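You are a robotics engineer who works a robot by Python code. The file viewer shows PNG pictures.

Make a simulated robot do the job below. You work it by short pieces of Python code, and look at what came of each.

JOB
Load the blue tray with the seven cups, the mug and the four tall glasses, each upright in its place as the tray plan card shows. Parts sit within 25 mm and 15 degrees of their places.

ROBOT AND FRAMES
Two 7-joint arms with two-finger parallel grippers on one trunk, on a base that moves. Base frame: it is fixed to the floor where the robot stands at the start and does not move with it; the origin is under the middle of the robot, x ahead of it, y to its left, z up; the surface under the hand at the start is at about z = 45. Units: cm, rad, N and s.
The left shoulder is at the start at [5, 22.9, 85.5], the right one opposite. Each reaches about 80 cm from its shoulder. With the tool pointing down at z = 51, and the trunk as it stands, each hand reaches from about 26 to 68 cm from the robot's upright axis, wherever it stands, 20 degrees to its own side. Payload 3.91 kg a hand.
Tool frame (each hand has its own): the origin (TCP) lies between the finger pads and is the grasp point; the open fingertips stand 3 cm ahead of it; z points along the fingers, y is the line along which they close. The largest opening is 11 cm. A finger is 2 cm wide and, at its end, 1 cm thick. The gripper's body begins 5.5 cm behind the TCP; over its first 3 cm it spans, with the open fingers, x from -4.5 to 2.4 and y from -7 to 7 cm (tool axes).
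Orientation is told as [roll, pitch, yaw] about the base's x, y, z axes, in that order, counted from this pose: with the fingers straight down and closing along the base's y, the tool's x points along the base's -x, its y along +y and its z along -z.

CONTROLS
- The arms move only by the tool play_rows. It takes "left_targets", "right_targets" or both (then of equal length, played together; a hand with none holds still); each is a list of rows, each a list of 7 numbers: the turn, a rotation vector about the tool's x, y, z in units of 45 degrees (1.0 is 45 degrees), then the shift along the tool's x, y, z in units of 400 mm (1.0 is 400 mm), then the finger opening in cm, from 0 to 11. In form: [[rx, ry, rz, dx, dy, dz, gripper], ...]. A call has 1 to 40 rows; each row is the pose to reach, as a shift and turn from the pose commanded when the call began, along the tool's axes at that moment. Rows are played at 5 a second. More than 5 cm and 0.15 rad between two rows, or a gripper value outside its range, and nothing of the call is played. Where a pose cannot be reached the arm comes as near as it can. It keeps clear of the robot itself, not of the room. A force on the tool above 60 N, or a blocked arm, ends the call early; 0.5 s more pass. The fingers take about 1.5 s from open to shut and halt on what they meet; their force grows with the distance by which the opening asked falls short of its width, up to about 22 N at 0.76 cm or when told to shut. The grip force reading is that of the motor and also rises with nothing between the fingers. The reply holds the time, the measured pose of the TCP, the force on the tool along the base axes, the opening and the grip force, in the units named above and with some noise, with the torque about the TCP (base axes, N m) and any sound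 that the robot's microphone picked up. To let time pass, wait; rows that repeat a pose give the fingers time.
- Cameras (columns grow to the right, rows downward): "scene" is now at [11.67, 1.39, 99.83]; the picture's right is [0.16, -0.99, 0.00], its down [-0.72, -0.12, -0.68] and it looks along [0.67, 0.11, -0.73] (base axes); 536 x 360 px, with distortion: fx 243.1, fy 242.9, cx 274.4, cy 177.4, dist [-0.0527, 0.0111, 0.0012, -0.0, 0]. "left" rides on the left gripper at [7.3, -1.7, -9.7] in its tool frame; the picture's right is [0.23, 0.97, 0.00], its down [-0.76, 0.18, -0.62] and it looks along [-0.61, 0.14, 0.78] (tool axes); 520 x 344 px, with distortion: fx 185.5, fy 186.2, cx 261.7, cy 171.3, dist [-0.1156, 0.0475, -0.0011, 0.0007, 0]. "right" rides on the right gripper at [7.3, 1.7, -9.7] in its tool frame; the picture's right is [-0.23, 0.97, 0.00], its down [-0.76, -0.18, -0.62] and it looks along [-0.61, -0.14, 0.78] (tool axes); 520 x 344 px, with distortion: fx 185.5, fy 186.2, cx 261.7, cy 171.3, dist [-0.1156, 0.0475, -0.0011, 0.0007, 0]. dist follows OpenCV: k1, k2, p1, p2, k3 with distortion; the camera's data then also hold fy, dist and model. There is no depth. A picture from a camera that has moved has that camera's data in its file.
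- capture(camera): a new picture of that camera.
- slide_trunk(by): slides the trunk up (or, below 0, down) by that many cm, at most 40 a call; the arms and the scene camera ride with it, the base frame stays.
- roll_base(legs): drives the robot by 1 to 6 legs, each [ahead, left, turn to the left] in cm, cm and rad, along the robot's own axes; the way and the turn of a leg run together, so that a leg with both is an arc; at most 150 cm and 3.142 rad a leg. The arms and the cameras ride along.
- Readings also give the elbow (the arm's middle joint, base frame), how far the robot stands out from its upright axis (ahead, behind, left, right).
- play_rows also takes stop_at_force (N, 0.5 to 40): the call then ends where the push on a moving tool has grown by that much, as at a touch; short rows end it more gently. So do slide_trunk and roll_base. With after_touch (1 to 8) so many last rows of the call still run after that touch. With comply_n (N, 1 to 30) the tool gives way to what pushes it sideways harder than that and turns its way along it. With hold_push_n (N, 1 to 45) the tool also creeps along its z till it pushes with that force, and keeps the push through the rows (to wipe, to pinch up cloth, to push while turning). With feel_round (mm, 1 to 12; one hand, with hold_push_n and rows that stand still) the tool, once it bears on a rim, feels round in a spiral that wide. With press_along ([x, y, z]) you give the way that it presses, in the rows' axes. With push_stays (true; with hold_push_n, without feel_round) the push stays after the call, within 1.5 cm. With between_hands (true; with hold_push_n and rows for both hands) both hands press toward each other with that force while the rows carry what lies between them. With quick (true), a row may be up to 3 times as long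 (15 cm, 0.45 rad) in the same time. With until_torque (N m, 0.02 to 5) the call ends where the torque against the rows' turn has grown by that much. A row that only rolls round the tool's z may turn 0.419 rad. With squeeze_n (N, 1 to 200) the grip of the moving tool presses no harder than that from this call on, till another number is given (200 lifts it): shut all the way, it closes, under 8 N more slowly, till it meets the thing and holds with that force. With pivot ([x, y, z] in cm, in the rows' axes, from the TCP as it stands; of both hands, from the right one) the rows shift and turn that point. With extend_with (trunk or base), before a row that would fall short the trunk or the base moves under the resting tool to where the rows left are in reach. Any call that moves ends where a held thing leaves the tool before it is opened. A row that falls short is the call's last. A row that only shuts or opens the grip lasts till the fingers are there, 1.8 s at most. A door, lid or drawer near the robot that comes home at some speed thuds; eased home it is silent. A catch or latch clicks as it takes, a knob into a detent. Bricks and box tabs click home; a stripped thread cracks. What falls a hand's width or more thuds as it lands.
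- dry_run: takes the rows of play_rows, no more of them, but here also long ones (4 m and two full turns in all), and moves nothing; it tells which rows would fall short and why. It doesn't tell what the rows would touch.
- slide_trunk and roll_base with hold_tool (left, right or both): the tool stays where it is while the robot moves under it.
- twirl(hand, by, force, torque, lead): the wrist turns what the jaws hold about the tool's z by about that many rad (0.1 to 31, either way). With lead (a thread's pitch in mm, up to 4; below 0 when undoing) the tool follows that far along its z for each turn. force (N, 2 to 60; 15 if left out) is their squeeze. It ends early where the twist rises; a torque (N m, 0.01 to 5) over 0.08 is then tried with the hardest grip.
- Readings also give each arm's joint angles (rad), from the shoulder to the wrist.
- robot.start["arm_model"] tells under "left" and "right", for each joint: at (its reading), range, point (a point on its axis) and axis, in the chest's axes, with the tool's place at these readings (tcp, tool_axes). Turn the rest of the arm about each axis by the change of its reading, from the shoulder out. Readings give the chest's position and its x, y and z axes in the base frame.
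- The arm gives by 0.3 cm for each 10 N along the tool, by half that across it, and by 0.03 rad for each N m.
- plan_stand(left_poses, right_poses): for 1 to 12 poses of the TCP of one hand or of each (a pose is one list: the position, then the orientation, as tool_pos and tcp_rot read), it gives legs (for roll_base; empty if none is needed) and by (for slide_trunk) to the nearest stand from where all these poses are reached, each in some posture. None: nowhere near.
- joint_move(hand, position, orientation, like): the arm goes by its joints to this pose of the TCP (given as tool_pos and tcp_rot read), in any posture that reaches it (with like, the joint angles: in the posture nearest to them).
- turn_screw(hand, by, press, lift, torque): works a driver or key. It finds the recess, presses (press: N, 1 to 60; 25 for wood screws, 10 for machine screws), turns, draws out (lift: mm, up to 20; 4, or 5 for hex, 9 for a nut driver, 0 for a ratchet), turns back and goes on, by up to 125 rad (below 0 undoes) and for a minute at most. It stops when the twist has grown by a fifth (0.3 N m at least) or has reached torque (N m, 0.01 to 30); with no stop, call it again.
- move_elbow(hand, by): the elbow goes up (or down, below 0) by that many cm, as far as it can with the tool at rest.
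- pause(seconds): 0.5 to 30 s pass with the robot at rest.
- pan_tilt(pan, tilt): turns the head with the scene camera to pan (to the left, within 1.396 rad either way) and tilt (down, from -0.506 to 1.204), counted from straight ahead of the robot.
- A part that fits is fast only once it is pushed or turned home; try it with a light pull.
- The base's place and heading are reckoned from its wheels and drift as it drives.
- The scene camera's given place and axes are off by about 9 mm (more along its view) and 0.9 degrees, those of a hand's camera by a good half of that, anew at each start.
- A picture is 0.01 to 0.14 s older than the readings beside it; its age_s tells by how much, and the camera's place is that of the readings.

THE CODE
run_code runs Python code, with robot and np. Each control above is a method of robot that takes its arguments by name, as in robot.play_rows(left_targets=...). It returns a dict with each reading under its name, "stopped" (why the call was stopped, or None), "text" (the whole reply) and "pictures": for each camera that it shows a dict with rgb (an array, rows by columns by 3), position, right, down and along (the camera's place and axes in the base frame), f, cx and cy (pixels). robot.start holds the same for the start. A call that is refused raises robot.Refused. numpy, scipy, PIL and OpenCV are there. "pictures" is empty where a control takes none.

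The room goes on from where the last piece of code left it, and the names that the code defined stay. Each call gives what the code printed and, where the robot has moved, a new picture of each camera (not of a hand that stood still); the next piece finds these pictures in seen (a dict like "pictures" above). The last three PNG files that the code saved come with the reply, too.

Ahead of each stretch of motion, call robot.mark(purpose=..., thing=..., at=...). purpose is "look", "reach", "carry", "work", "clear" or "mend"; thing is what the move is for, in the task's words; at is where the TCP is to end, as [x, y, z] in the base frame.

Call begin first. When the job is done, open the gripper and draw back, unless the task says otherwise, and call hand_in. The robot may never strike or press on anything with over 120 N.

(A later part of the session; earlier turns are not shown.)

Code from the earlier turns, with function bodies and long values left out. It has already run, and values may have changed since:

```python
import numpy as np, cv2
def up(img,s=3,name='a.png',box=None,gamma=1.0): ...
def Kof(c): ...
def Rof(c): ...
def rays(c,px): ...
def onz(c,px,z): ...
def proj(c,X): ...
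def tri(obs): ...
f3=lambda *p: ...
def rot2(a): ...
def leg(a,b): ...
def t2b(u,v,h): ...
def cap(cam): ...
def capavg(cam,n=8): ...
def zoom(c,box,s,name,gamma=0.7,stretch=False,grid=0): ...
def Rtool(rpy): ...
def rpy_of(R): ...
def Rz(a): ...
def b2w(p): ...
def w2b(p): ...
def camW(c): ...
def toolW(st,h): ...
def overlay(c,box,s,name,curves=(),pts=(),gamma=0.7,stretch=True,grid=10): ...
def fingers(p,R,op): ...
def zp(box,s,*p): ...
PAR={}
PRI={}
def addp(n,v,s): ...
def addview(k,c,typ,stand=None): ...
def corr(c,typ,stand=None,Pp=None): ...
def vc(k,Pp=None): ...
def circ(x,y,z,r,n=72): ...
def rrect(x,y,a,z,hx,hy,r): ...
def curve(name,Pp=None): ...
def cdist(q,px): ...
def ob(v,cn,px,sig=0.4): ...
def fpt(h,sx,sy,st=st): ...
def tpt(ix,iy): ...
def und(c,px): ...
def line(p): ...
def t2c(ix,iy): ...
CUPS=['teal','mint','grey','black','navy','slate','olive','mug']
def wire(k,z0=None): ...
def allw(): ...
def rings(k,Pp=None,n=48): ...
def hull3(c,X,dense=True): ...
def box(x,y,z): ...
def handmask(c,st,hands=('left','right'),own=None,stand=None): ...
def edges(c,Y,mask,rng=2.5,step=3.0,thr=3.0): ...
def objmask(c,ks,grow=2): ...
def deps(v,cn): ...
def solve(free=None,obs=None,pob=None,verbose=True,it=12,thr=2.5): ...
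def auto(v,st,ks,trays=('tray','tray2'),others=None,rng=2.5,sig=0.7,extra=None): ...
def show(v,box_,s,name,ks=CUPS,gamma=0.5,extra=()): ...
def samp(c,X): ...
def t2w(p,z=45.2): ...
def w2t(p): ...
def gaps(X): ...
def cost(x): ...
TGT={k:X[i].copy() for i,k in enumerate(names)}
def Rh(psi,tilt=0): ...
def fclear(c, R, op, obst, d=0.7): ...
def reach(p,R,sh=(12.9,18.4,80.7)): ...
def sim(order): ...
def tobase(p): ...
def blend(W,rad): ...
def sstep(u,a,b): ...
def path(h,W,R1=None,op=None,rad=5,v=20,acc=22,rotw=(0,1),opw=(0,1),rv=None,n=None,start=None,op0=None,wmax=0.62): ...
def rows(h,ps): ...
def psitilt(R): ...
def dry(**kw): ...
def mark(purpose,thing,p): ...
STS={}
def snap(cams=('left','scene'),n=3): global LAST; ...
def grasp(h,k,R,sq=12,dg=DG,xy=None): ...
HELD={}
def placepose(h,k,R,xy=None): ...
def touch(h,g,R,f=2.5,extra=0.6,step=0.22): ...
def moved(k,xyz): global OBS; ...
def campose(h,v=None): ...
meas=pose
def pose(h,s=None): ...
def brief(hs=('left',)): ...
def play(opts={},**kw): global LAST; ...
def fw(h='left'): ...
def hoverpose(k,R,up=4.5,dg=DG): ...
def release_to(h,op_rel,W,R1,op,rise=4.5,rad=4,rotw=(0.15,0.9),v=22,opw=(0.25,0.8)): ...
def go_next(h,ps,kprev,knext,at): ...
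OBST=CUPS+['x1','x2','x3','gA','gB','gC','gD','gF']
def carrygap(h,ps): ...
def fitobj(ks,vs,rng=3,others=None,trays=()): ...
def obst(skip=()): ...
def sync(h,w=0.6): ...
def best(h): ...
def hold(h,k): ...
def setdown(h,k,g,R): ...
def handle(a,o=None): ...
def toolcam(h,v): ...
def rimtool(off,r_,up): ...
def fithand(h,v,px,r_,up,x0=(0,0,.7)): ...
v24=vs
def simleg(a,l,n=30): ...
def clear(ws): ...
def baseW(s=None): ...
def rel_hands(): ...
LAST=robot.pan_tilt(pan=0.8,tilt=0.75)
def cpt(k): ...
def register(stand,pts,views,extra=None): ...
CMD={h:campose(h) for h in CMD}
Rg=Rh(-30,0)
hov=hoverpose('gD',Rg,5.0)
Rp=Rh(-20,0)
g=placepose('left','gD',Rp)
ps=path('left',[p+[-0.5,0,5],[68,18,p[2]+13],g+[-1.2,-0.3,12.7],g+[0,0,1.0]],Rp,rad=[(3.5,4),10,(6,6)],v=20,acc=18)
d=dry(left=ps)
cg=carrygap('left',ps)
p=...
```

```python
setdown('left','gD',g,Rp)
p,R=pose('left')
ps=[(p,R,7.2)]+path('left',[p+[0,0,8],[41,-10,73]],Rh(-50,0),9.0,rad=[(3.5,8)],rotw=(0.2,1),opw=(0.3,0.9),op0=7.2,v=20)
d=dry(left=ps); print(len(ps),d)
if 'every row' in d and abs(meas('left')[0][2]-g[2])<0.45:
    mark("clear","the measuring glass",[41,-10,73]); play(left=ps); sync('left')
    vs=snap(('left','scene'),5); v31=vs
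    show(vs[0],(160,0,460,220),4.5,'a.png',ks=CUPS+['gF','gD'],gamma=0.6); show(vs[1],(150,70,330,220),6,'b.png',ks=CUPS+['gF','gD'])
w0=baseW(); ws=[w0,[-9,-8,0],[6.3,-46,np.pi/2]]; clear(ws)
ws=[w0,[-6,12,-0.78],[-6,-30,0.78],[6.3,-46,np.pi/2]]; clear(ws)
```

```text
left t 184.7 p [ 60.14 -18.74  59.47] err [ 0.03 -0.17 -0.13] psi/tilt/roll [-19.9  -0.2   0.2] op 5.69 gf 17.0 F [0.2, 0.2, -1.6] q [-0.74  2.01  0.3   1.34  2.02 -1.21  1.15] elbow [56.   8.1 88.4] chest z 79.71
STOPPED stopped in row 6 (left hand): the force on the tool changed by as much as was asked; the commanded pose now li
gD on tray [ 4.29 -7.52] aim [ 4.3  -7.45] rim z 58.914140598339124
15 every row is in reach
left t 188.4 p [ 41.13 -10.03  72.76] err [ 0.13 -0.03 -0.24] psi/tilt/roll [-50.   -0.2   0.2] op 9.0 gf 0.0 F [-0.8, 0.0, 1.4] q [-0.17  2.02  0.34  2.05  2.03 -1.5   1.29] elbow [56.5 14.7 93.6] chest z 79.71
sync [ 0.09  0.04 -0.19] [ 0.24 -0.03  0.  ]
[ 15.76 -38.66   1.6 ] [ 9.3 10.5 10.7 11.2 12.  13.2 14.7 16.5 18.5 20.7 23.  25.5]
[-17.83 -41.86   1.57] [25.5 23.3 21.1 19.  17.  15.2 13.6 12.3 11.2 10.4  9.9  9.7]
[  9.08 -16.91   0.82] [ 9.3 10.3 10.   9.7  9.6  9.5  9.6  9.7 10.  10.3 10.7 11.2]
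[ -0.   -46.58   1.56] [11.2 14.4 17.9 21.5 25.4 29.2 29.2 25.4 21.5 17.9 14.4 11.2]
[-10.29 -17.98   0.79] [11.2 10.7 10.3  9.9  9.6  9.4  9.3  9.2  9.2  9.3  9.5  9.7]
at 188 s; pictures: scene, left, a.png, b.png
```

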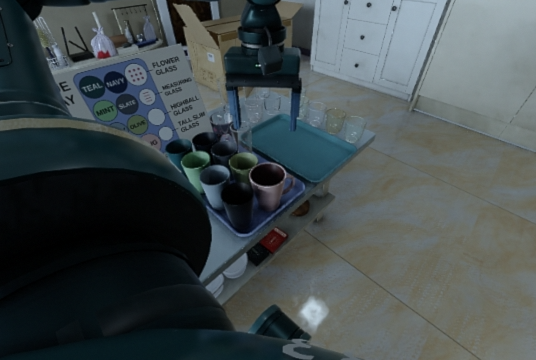

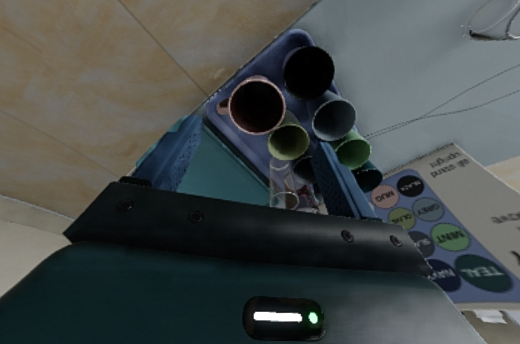

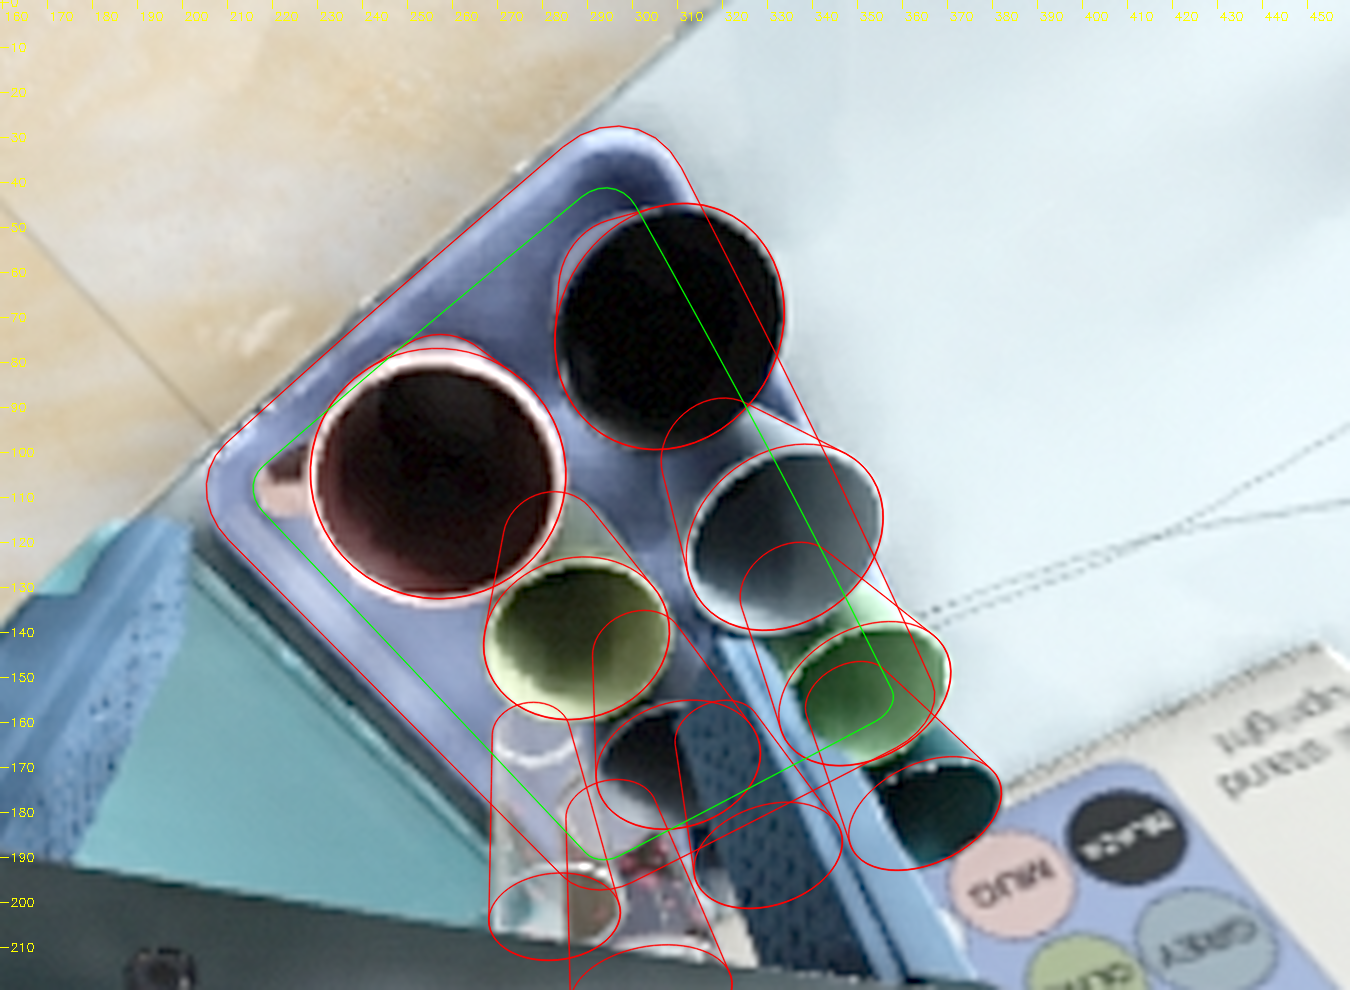

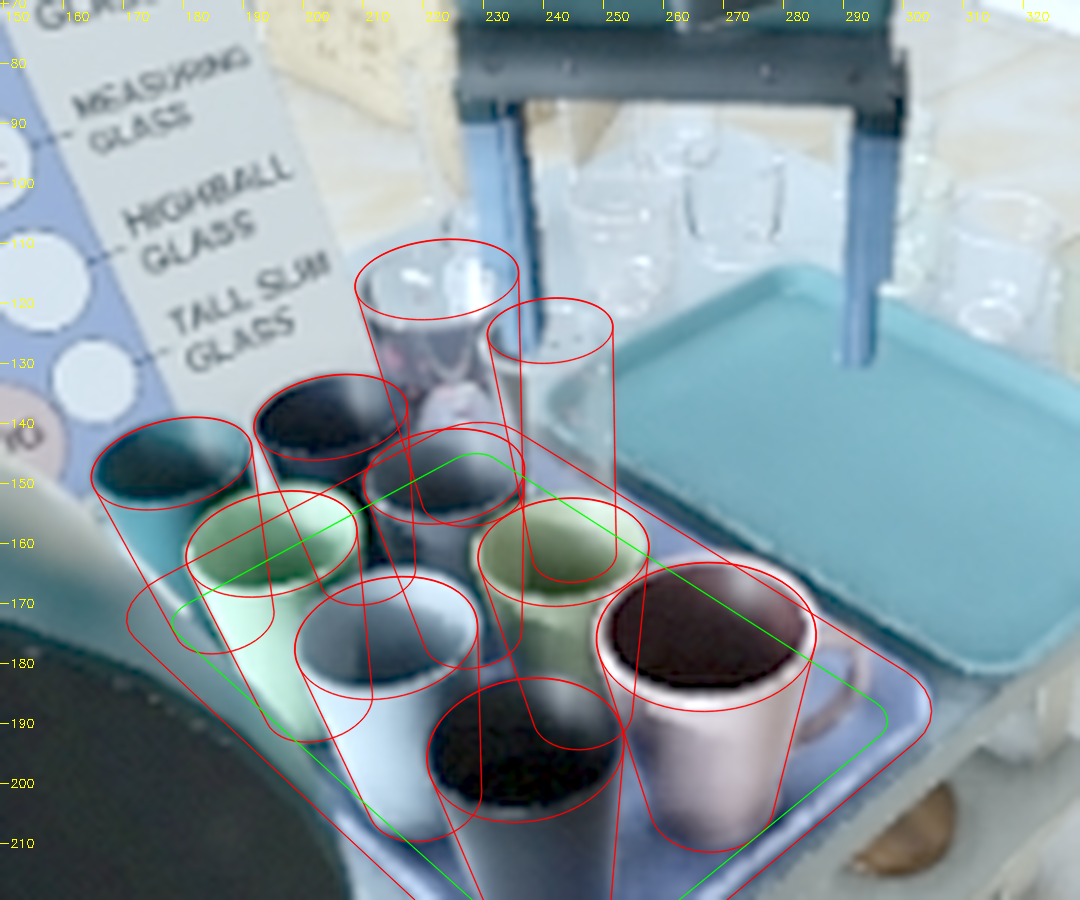

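```python
ws=[w0,[-8,-8,0],[5.8,-46,np.pi/2]]; clear(ws); legs=[leg(a,b) for a,b in zip(ws[:-1],ws[1:])]
mark("reach","a stand side-on to the table, in reach of the highball and tall slim glasses",[41.5,-13,72])
LAST=robot.roll_base(legs=legs); print(LAST['stopped'],LAST.get('cut short'),baseW())
LAST=robot.pan_tilt(pan=-0.8,tilt=0.75)
addp('st9',PAR['st8'].copy(),[4,4,.1]); STAND='st9'
vs=snap(('right','scene'),4)
show(vs[0],(0,0,520,240),3,'a.png');show(vs[1],(0,0,536,360),3,'b.png');
```

```text
[ 16.53 -37.86   1.6 ] [ 9.3 10.4 10.5 10.9 11.7 12.8 14.2 15.8 17.7 19.9 22.1 24.5]
[-19.01 -40.68   1.57] [24.5 22.4 20.3 18.4 16.5 14.9 13.4 12.2 11.3 10.6 10.3 10.2]
None leg 1, 2 [np.float64(5.204696665527656), np.float64(-47.182458708926184), np.float64(1.6063860830255354)]
at 198 s; pictures: scene, right, left, a.png, b.png
```

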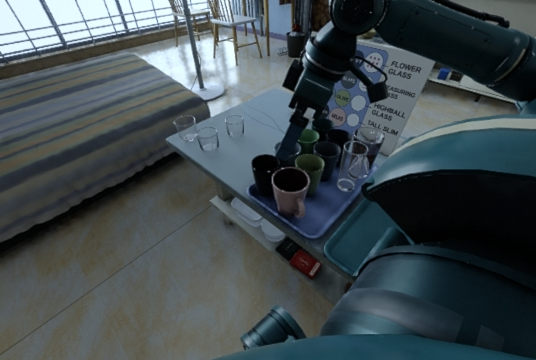

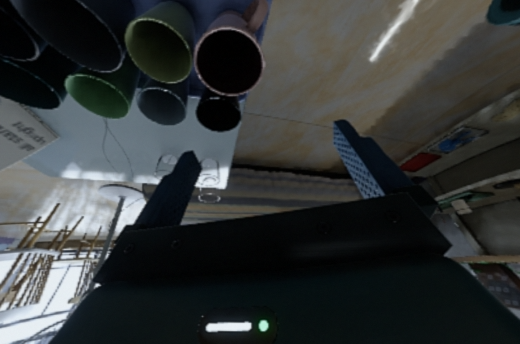

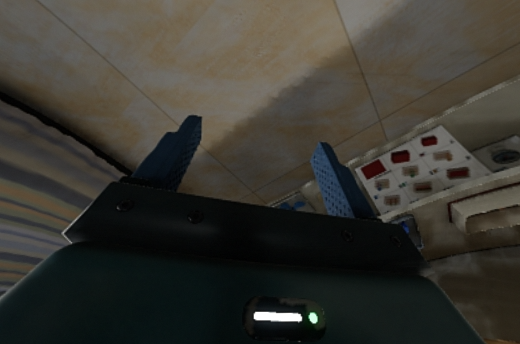

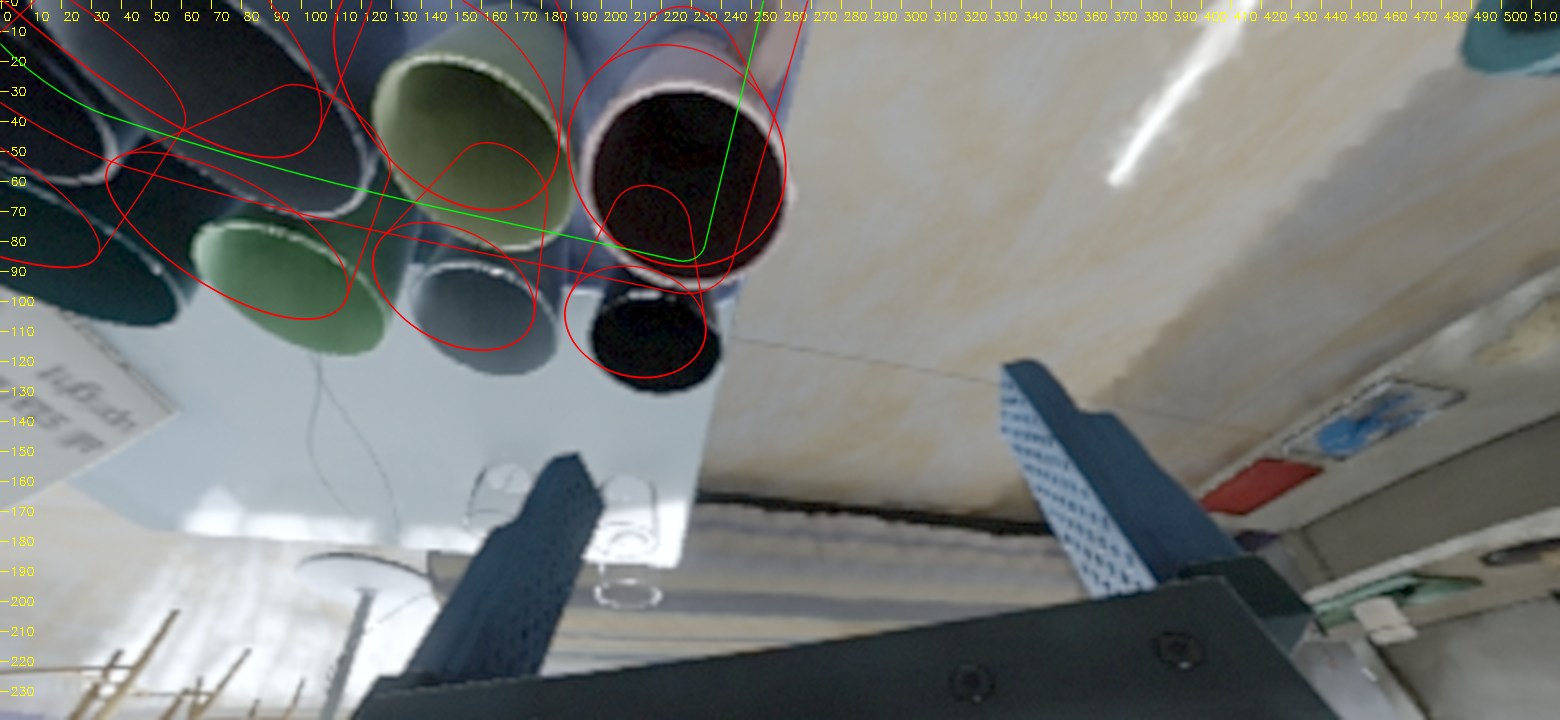

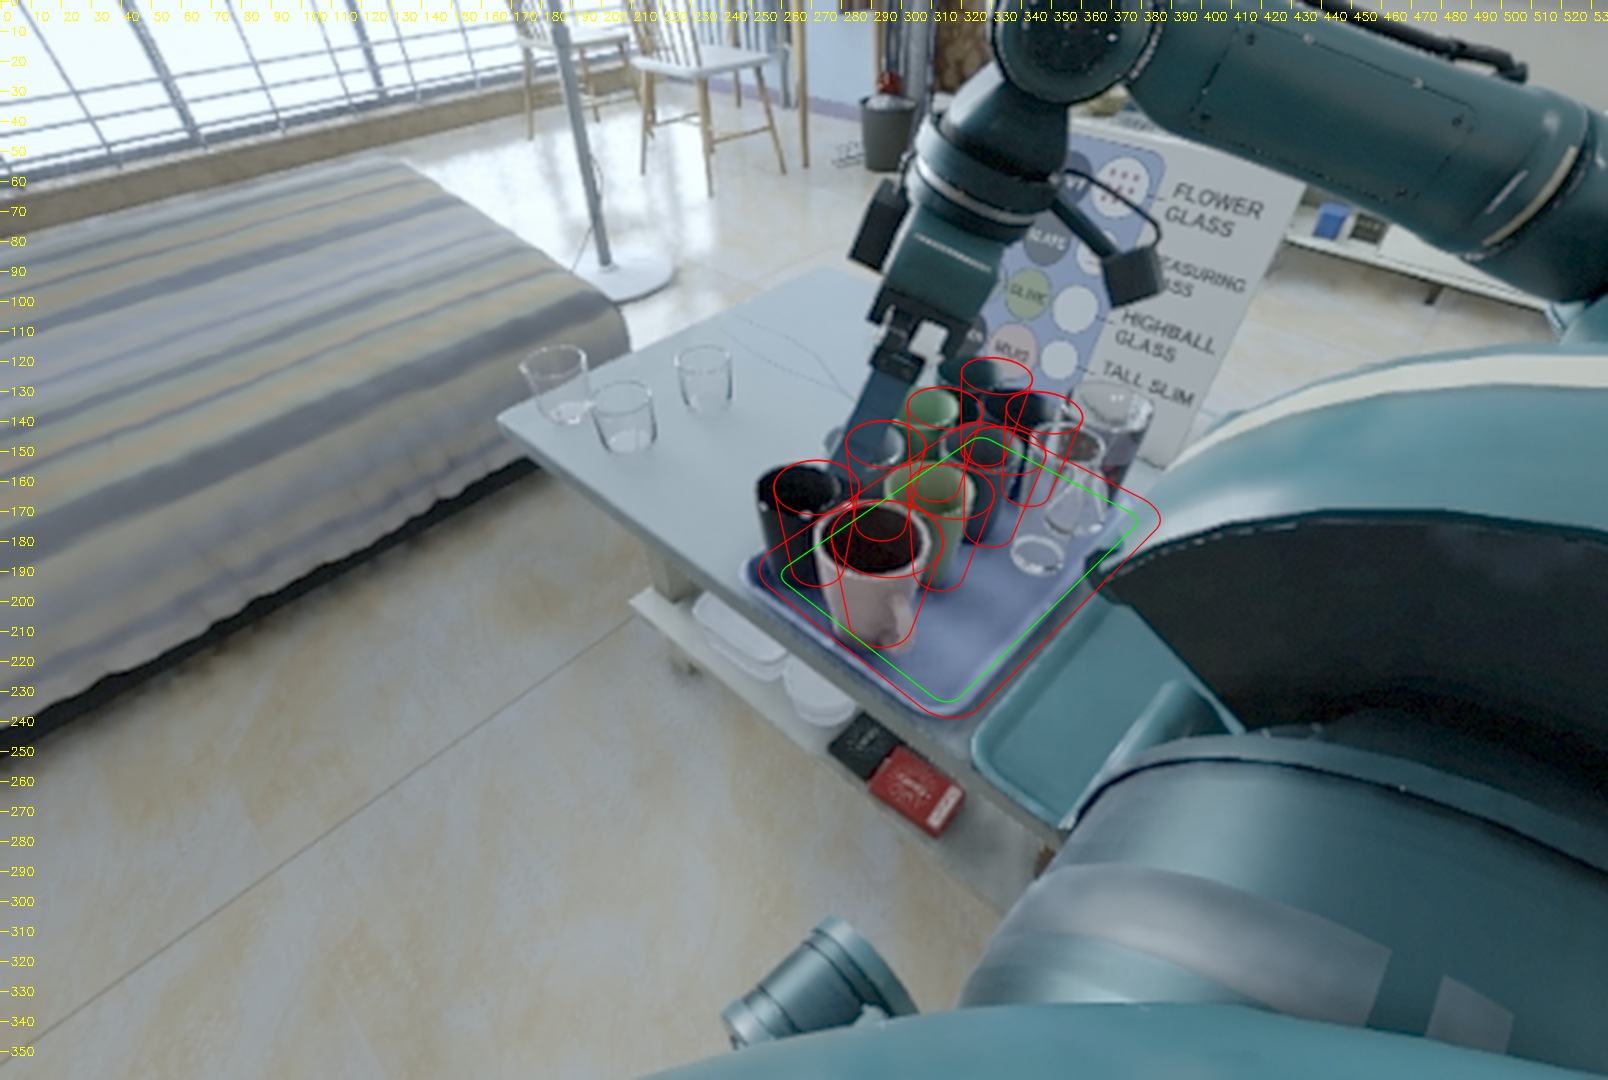

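```python
m=np.zeros((360,536),np.uint8); m[:,372:]=1; m[170:,358:]=1
ao=register('st9',[(vs[0],k,p) for k,p in dict(black=(655,341),grey=(483,317),mint=(290,286),mug=(686,186),olive=(474,150)).items()]+[(vs[1],k,p) for k,p in dict(black=(798,491),olive=(930,490),mint=(930,410),mug=(874,539)).items()],vs,{vs[1]:m})
w=baseW(); print(w)
CMD={h:campose(h) for h in CMD}; print(CMD['right'][0],psitilt(CMD['right'][1]))
shR=np.array([*(np.array(w[:2])+rot2(w[2])@[5,-22.9]),LAST['chest position'][2]]); print(shR)
for k,ps_,tl in[('gB',45,0),('gB',45,5),('gB',30,8),('gA',10,10),('gA',10,14),('gA',10,18)]:
    R=Rh(ps_,tl); print(k,ps_,tl,reach(hoverpose(k,R,0),R,shR),reach(hoverpose(k,R,12),R,shR))
# other short glasses round the two tall ones
for k,a,b_ in[('y1',(392,119),(253,103)),('y2',(425,121),(272,97)),('y3',(432,96),(262,81))]:
    X_,e=tri([(vc(v24[1]),np.array(a)),(vc(v31[1]),np.array(b_)),(vc('s2'),{'y1':np.array([130.5,235]),'y2':np.array([96,239]),'y3':np.array([51,291])}[k])]); print(k,X_,e); addp(k,[*X_,3.9,2.6],[1,1,1,1,1])
OBST+=['y1','y2','y3']
show(vs[0],(0,0,300,200),5,'a.png',ks=CUPS);show(vs[1],(220,100,400,270),6,'b.png',ks=CUPS+['gF','gD'],extra=[curve('tray2')]);
```

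```text
rms 1.0859024084443176
st9 [1.968, 0.487, -0.012] +- [0.08, 0.35, 0.01]
rms 0.9368973885862928
st9 [2.233, 0.977, -0.03] +- [0.01, 0.03, 0.0]
[np.float64(3.2421403097408383), np.float64(-45.16665226481963), np.float64(1.5332908723553569)]
[ 40.48 -13.82  71.87] [117.4  19.9  -0.2]
[ 26.31 -41.03  79.79]
gB 45 0 60.974988520689124 61.52117704740886
gB 45 5 59.8620413396877 60.40340095402504
gB 30 8 58.72863079295269 59.256702725653085
gA 10 10 61.52495960992151 62.27510084150492
gA 10 14 60.19765159071666 60.907827909174074
gA 10 18 58.89996343026113 59.549270668778206
y1 [ 78.39 -38.65  51.68] [array([ 1.8, -0.9]), array([-0.2,  0.5]), array([1.3, 0.2])]
y2 [ 77.57 -48.07  51.54] [array([ 1.3, -0.3]), array([ 0. , -0.3]), array([1.6, 0.5])]
y3 [ 90.75 -55.21  52.07] [array([-0.3, -0.5]), array([0.2, 0.4]), array([-0.5, -0.1])]
at 198 s; pictures: a.png, b.png
```

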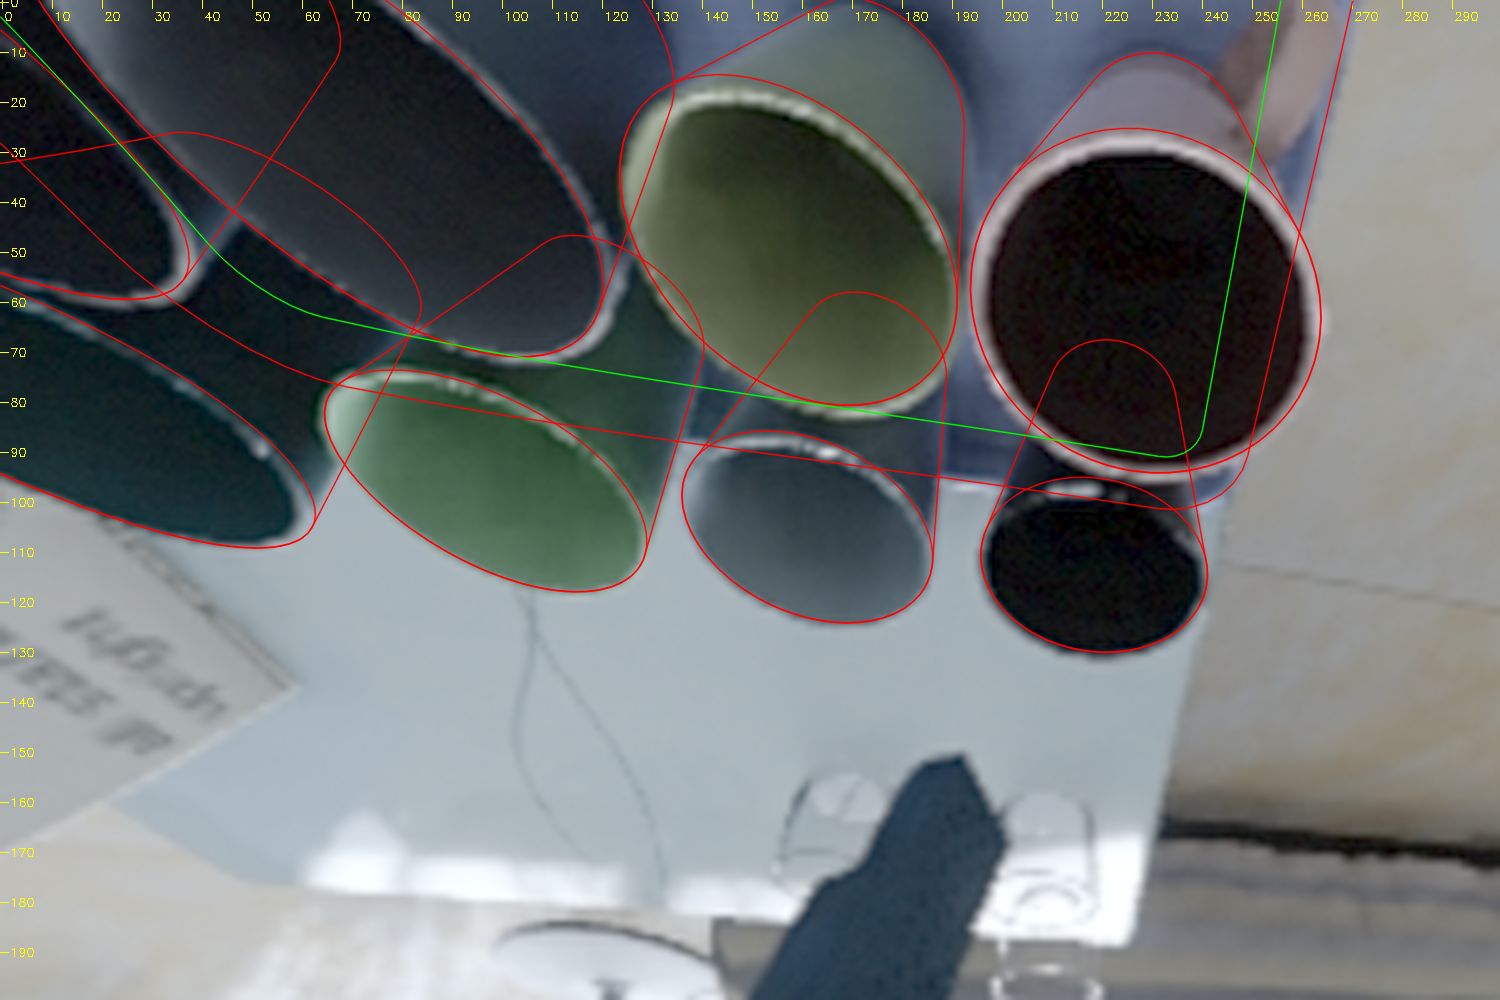

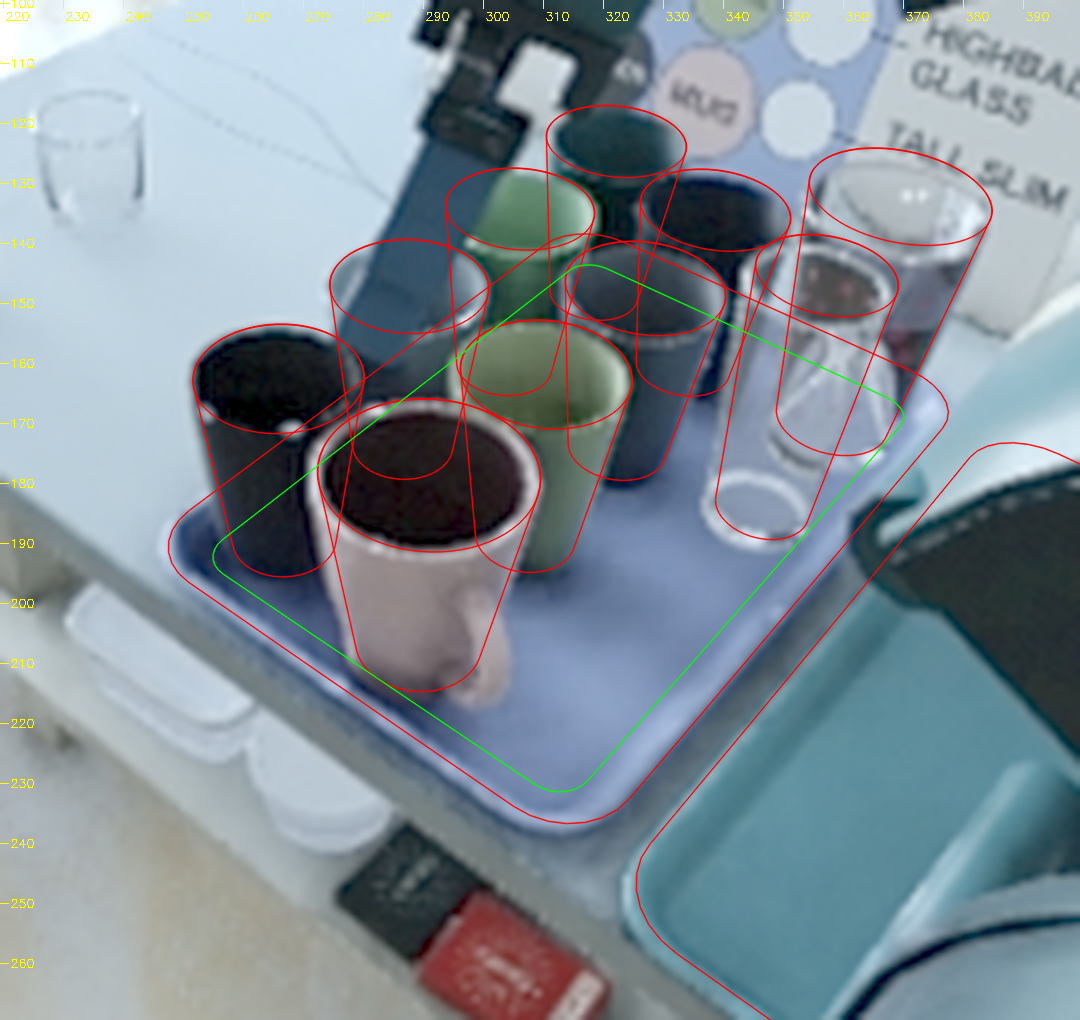

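```python
v32=vs
for it in range(2):
    ao=sum([auto(v,STS[v],CUPS,others=CUPS+['gF','gD'],rng=3,extra=m if v[0]=='s' else None,sig=0.7 if v[0]=='s' else 1.5) for v in v32],[])
    solve(['st9'],ao,[],it=6,verbose=it==1)
AO9=ao
CMD={h:campose(h) for h in CMD}; print(baseW(),CMD['right'][0])
Rg=Rh(30,8); hov=hoverpose('gB',Rg,5.5)
ps=path('right',[[72,-41,69],hov+[-1.5,0,2.2],hov],Rg,9.0,rad=[12,3],v=22)
d=dry(right=ps); print(len(ps),d)
if 'every row' in d:
    mark("reach","the highball glass",hov-[0,0,5.5]); play(right=ps); sync('right')
    vs=snap(('right',),5)
    zoom(vc(vs[0]),(160,0,440,200),5,'a.png',0.9,True,10)
    show(vs[0],(60,0,520,220),3.3,'b.png',ks=['gA','gB','gC'],extra=fw('right')+[curve('tray2')],gamma=0.8)
```

```text
rms 0.9594688706428156
st9 [2.234, 0.603, -0.024] +- [0.02, 0.07, 0.0]
[np.float64(3.5183717202677576), np.float64(-45.53300168435564), np.float64(1.5392356697310943)] [ 40.57 -13.97  71.87]
22 every row is in reach
right t 203.2 p [ 86.85 -44.96  62.82] err [-0.14  0.08 -0.25] psi/tilt/roll [30.2  8.   0. ] op 9.08 gf 0.0 F [0.7, 0.0, -0.2] q [ 1.36  2.01 -1.51  0.77  1.76 -1.4  -0.23] elbow [ 54.2 -52.8  82.3] chest z 79.79
sync [-0.2   0.02 -0.17] [-0.   -0.06  0.24]
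at 203 s; pictures: scene, right, a.png, b.png
```

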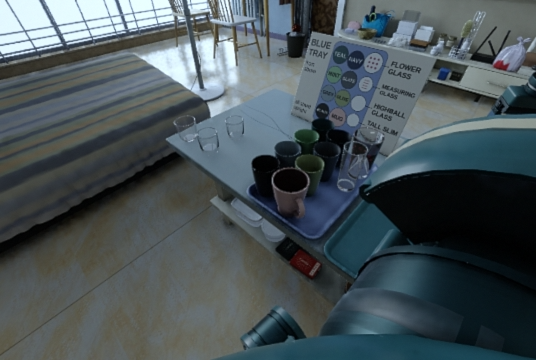

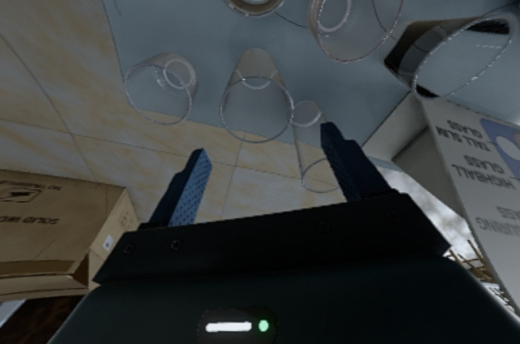

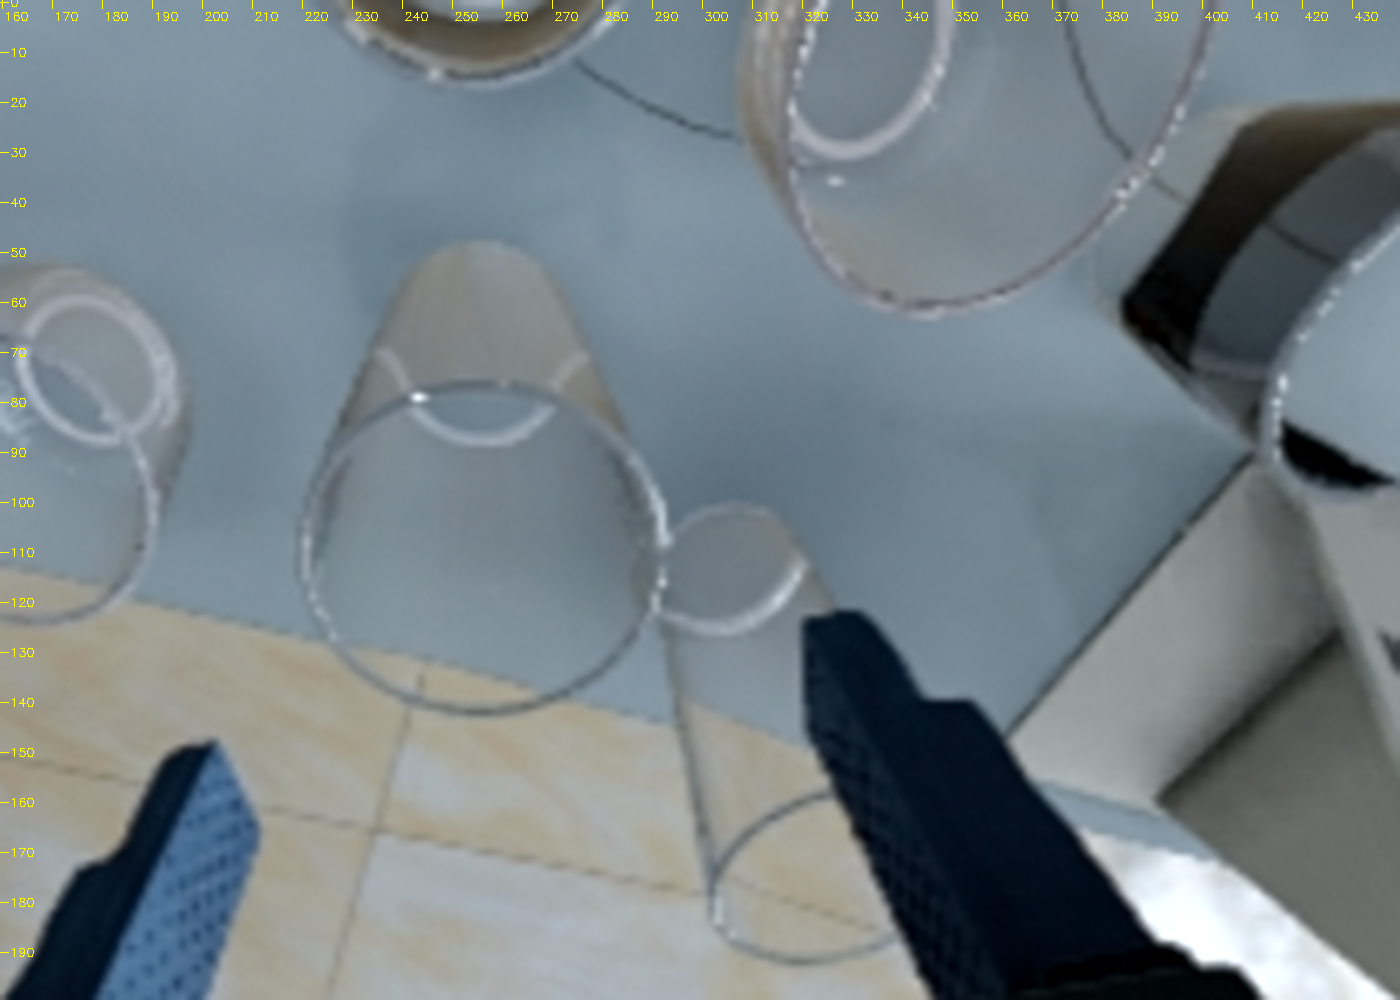

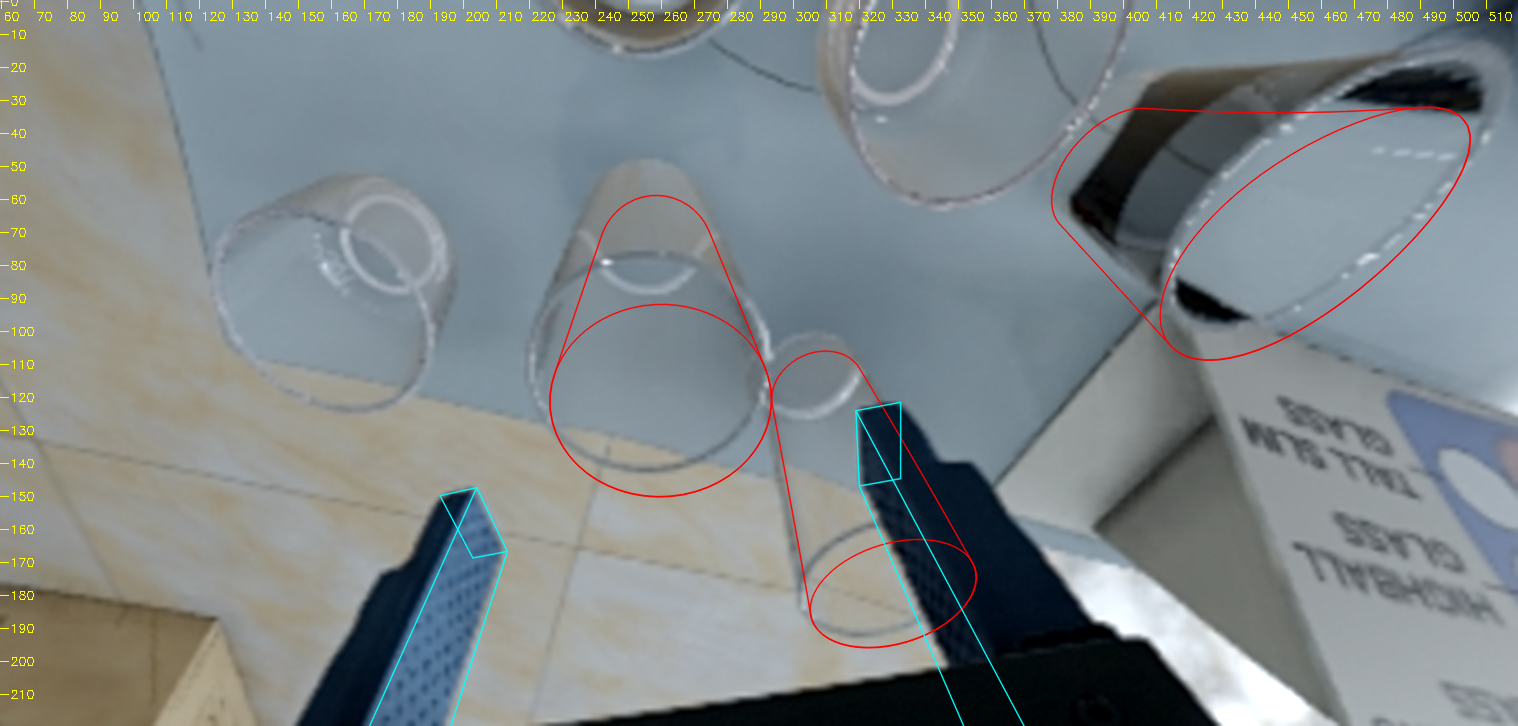

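```python
b=(160,0); v=vs[0]; vB=v
o1=[(v,'rim:gB',zp(b,5,297,560,330,450,400,395,490,379,590,408,655,490,668,570,632,650,560,700,480,717,390,695,325,640),0.6),(v,'base:gB',zp(b,5,480,240,425,258,535,262),0.7),
    (v,'rim:gA',zp(b,5,709,900,740,832,820,790,730,945,805,966,880,948),0.7),(v,'base:gA',zp(b,5,740,503,690,515,785,520),0.7)]
oldg={k:PAR[k].copy() for k in('gA','gB')}
for k in('gA','gB'): PRI[k]=(PAR[k].copy()+[0,0,0,0.1,0],np.array([1.5,1.5,.2,.08,.15]))
solve(['gA','gB'],o1,[],it=25)
for k in oldg: print(k,PAR[k]-oldg[k])
show(v,(160,0,440,200),5,'b.png',ks=['gA','gB'],extra=fw('right'),gamma=0.9);
```

```text
rms 0.41838896935560493
gA [90.267, -36.253, 58.296, 2.963, 2.31] +- [0.12, 0.1, 0.11, 0.05, 0.11]
gB [86.04, -45.642, 57.01, 3.201, 2.468] +- [0.08, 0.03, 0.15, 0.04, 0.08]
gA [-0.7  -0.77  0.04  0.12  0.02]
gB [-1.03 -0.65  0.13  0.15  0.07]
at 203 s; pictures: b.png
```

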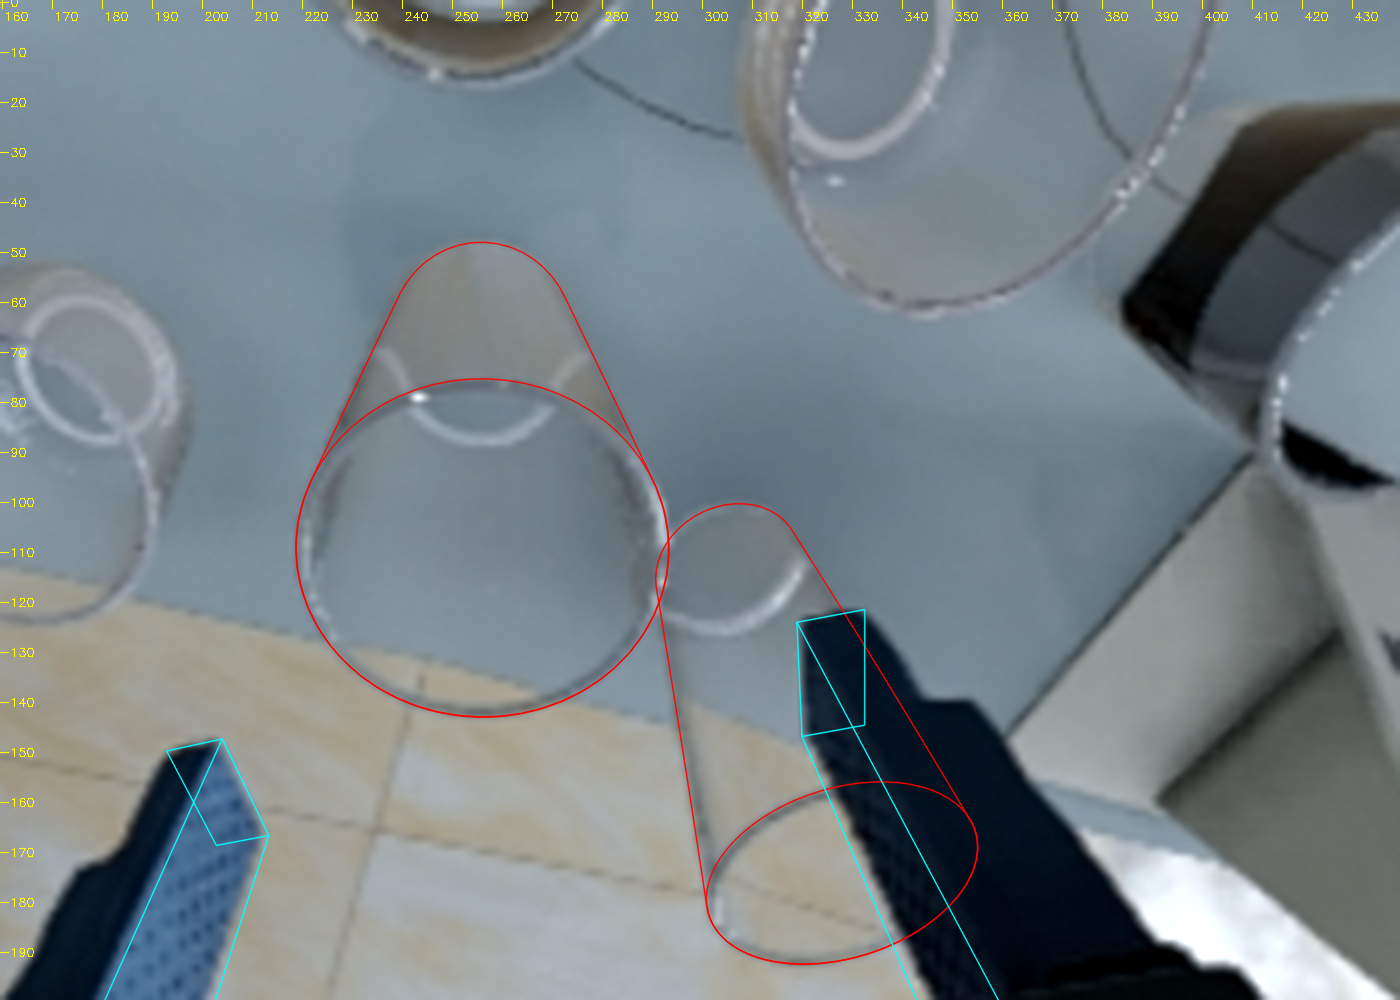

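```python
TGT['gB']=np.array([-2.95,-7.55]); TGT['gA']=np.array([-10.2,-7.65])
g=grasp('right','gB',Rg,sq=18); hold('right','gB'); sync('right',0.4)
vs=snap(('right',),3); c=toolcam('right',vs[0]); up_=pose('right')[1].T@[0,0,1.]
overlay(c,(180,40,340,210),6,'a.png',[rimtool(HELD['right']['off'],3.2,up_)],gamma=0.8)
p,_=pose('right'); Rp=Rh(-38,8); g=placepose('right','gB',Rp)
print([(a,fclear(t2w(TGT['gB'],57.3)[0],Rh(a,8),7.3,obst(['gB']))) for a in(-50,-45,-40,-35,-30,-25)])
ps=path('right',[p+[-0.3,-0.2,10.5],[66,-37,p[2]+11.5],g+[-0.5,-4,6],g+[-0.2,-0.6,3.5]],Rp,rad=[(5,5),9,3],v=20,acc=18,rotw=(0.1,0.9))
d=dry(right=ps); cg=carrygap('right',ps); print(len(ps),d,cg)
```

```text
right t 206.0 p [ 85.77 -45.53  57.62] err [-0.18  0.16 -0.08] psi/tilt/roll [29.8  8.2 -0.1] op 6.33 gf 17.0 F [0.7, 0.3, -0.9] q [ 1.48  2.05 -1.73  0.86  1.79 -1.28 -0.19] elbow [ 54.1 -54.   80.8] chest z 79.79
offset [-0.09 -0.09  0.62]
sync [-0.17  0.05 -0.14] [-0.03 -0.21 -0.22]
[(-50, (0.54, 'gD')), (-45, (0.91, 'gD')), (-40, (1.31, 'gD')), (-35, (1.41, 'olive')), (-30, (1.01, 'olive')), (-25, (0.63, 'olive'))]
23 every row is in reach {'olive': 1.64, 'gD': 1.53, 'y2': 1.93}
at 206 s; pictures: scene, right, a.png
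```

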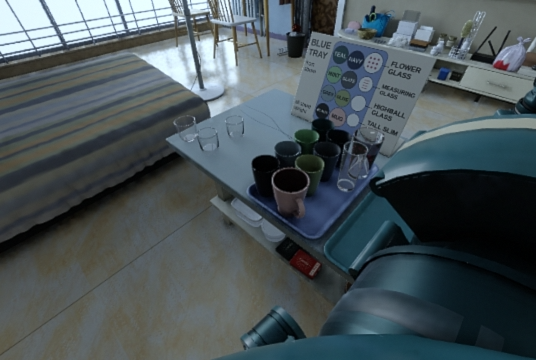

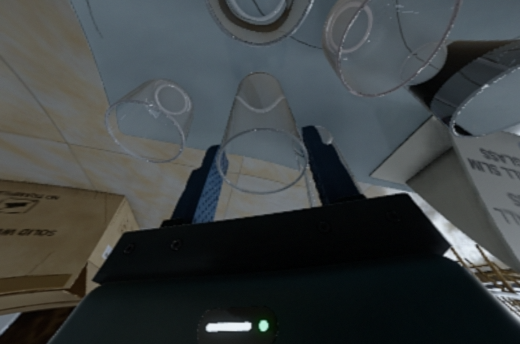

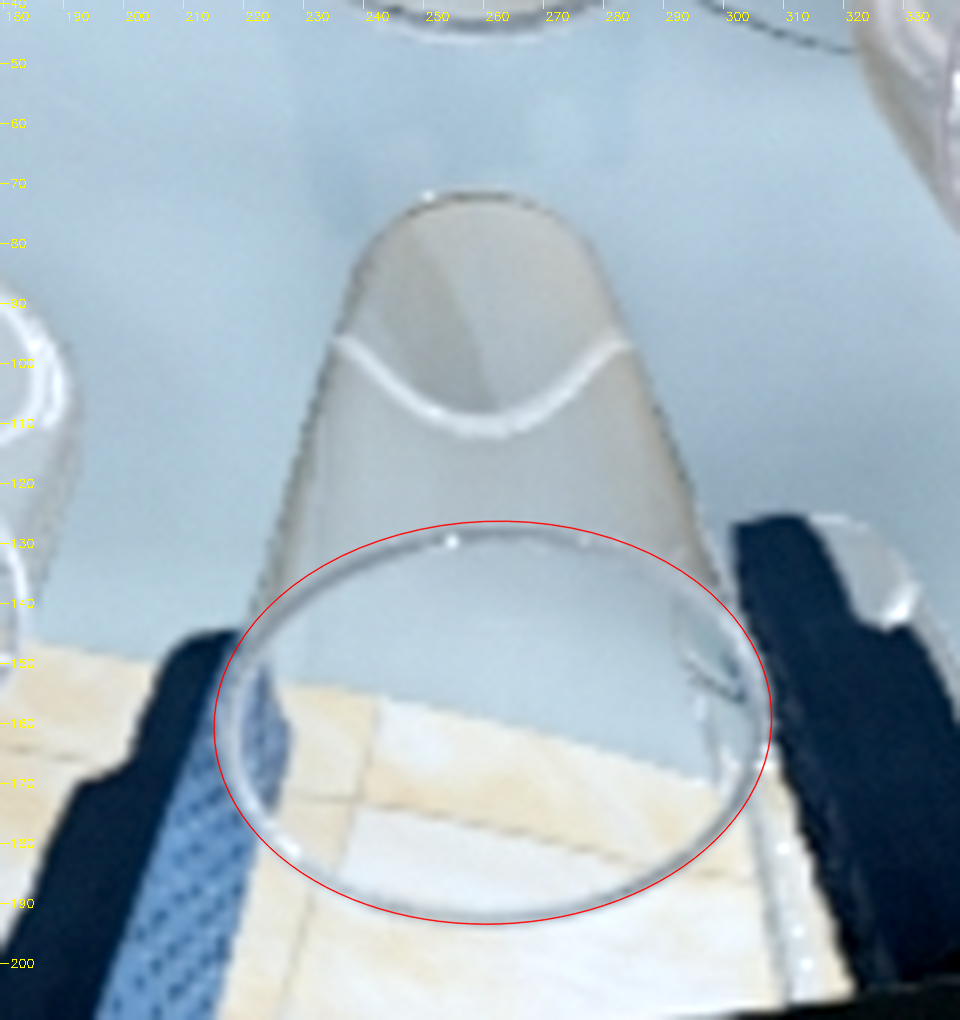

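```python
ps=path('right',[p+[0,0,11.5],[66,-37,p[2]+11.5],g+[-0.5,-4,6],g+[-0.2,-0.6,3.5]],Rp,rad=[(4,5),9,3],v=20,acc=18,rotw=(0.1,0.9))
d=dry(right=ps); cg=carrygap('right',ps); print(len(ps),d,cg)
if 'every row' in d and min(cg.values())>1:
    mark("carry","the highball glass",g); play(right=ps); sync('right',0.8)
    vs=snap(('right','scene'),4)
    show(vs[0],(60,0,520,220),3.3,'a.png',ks=CUPS+['gF','gD'],extra=fw('right')+[curve('tray2')],gamma=0.6)
    p,R=best('right'); cg_=p+R@HELD['right']['off']
    show(vs[1],(220,100,400,270),6,'b.png',ks=CUPS+['gF','gD'],extra=[(circ(*cg_,3.2),(0,255,255)),(circ(cg_[0],cg_[1],cg_[2]-12,2.45),(0,255,255))])
```

```text
24 every row is in reach {'olive': 1.64, 'gD': 1.53, 'y2': 2.06}
right t 211.1 p [ 52.33 -19.05  61.3 ] err [-0.08  0.16 -0.11] psi/tilt/roll [-38.2   7.8   0. ] op 6.34 gf 16.8 F [0.2, 0.3, -2.1] q [ 0.88  1.83 -0.98  2.11  1.59 -1.52  2.54] elbow [ 56.  -45.8  84.9] chest z 79.89
sync [-0.08  0.18 -0.03] [ 0.15  0.21 -0.21]
at 211 s; pictures: scene, right, a.png, b.png
```

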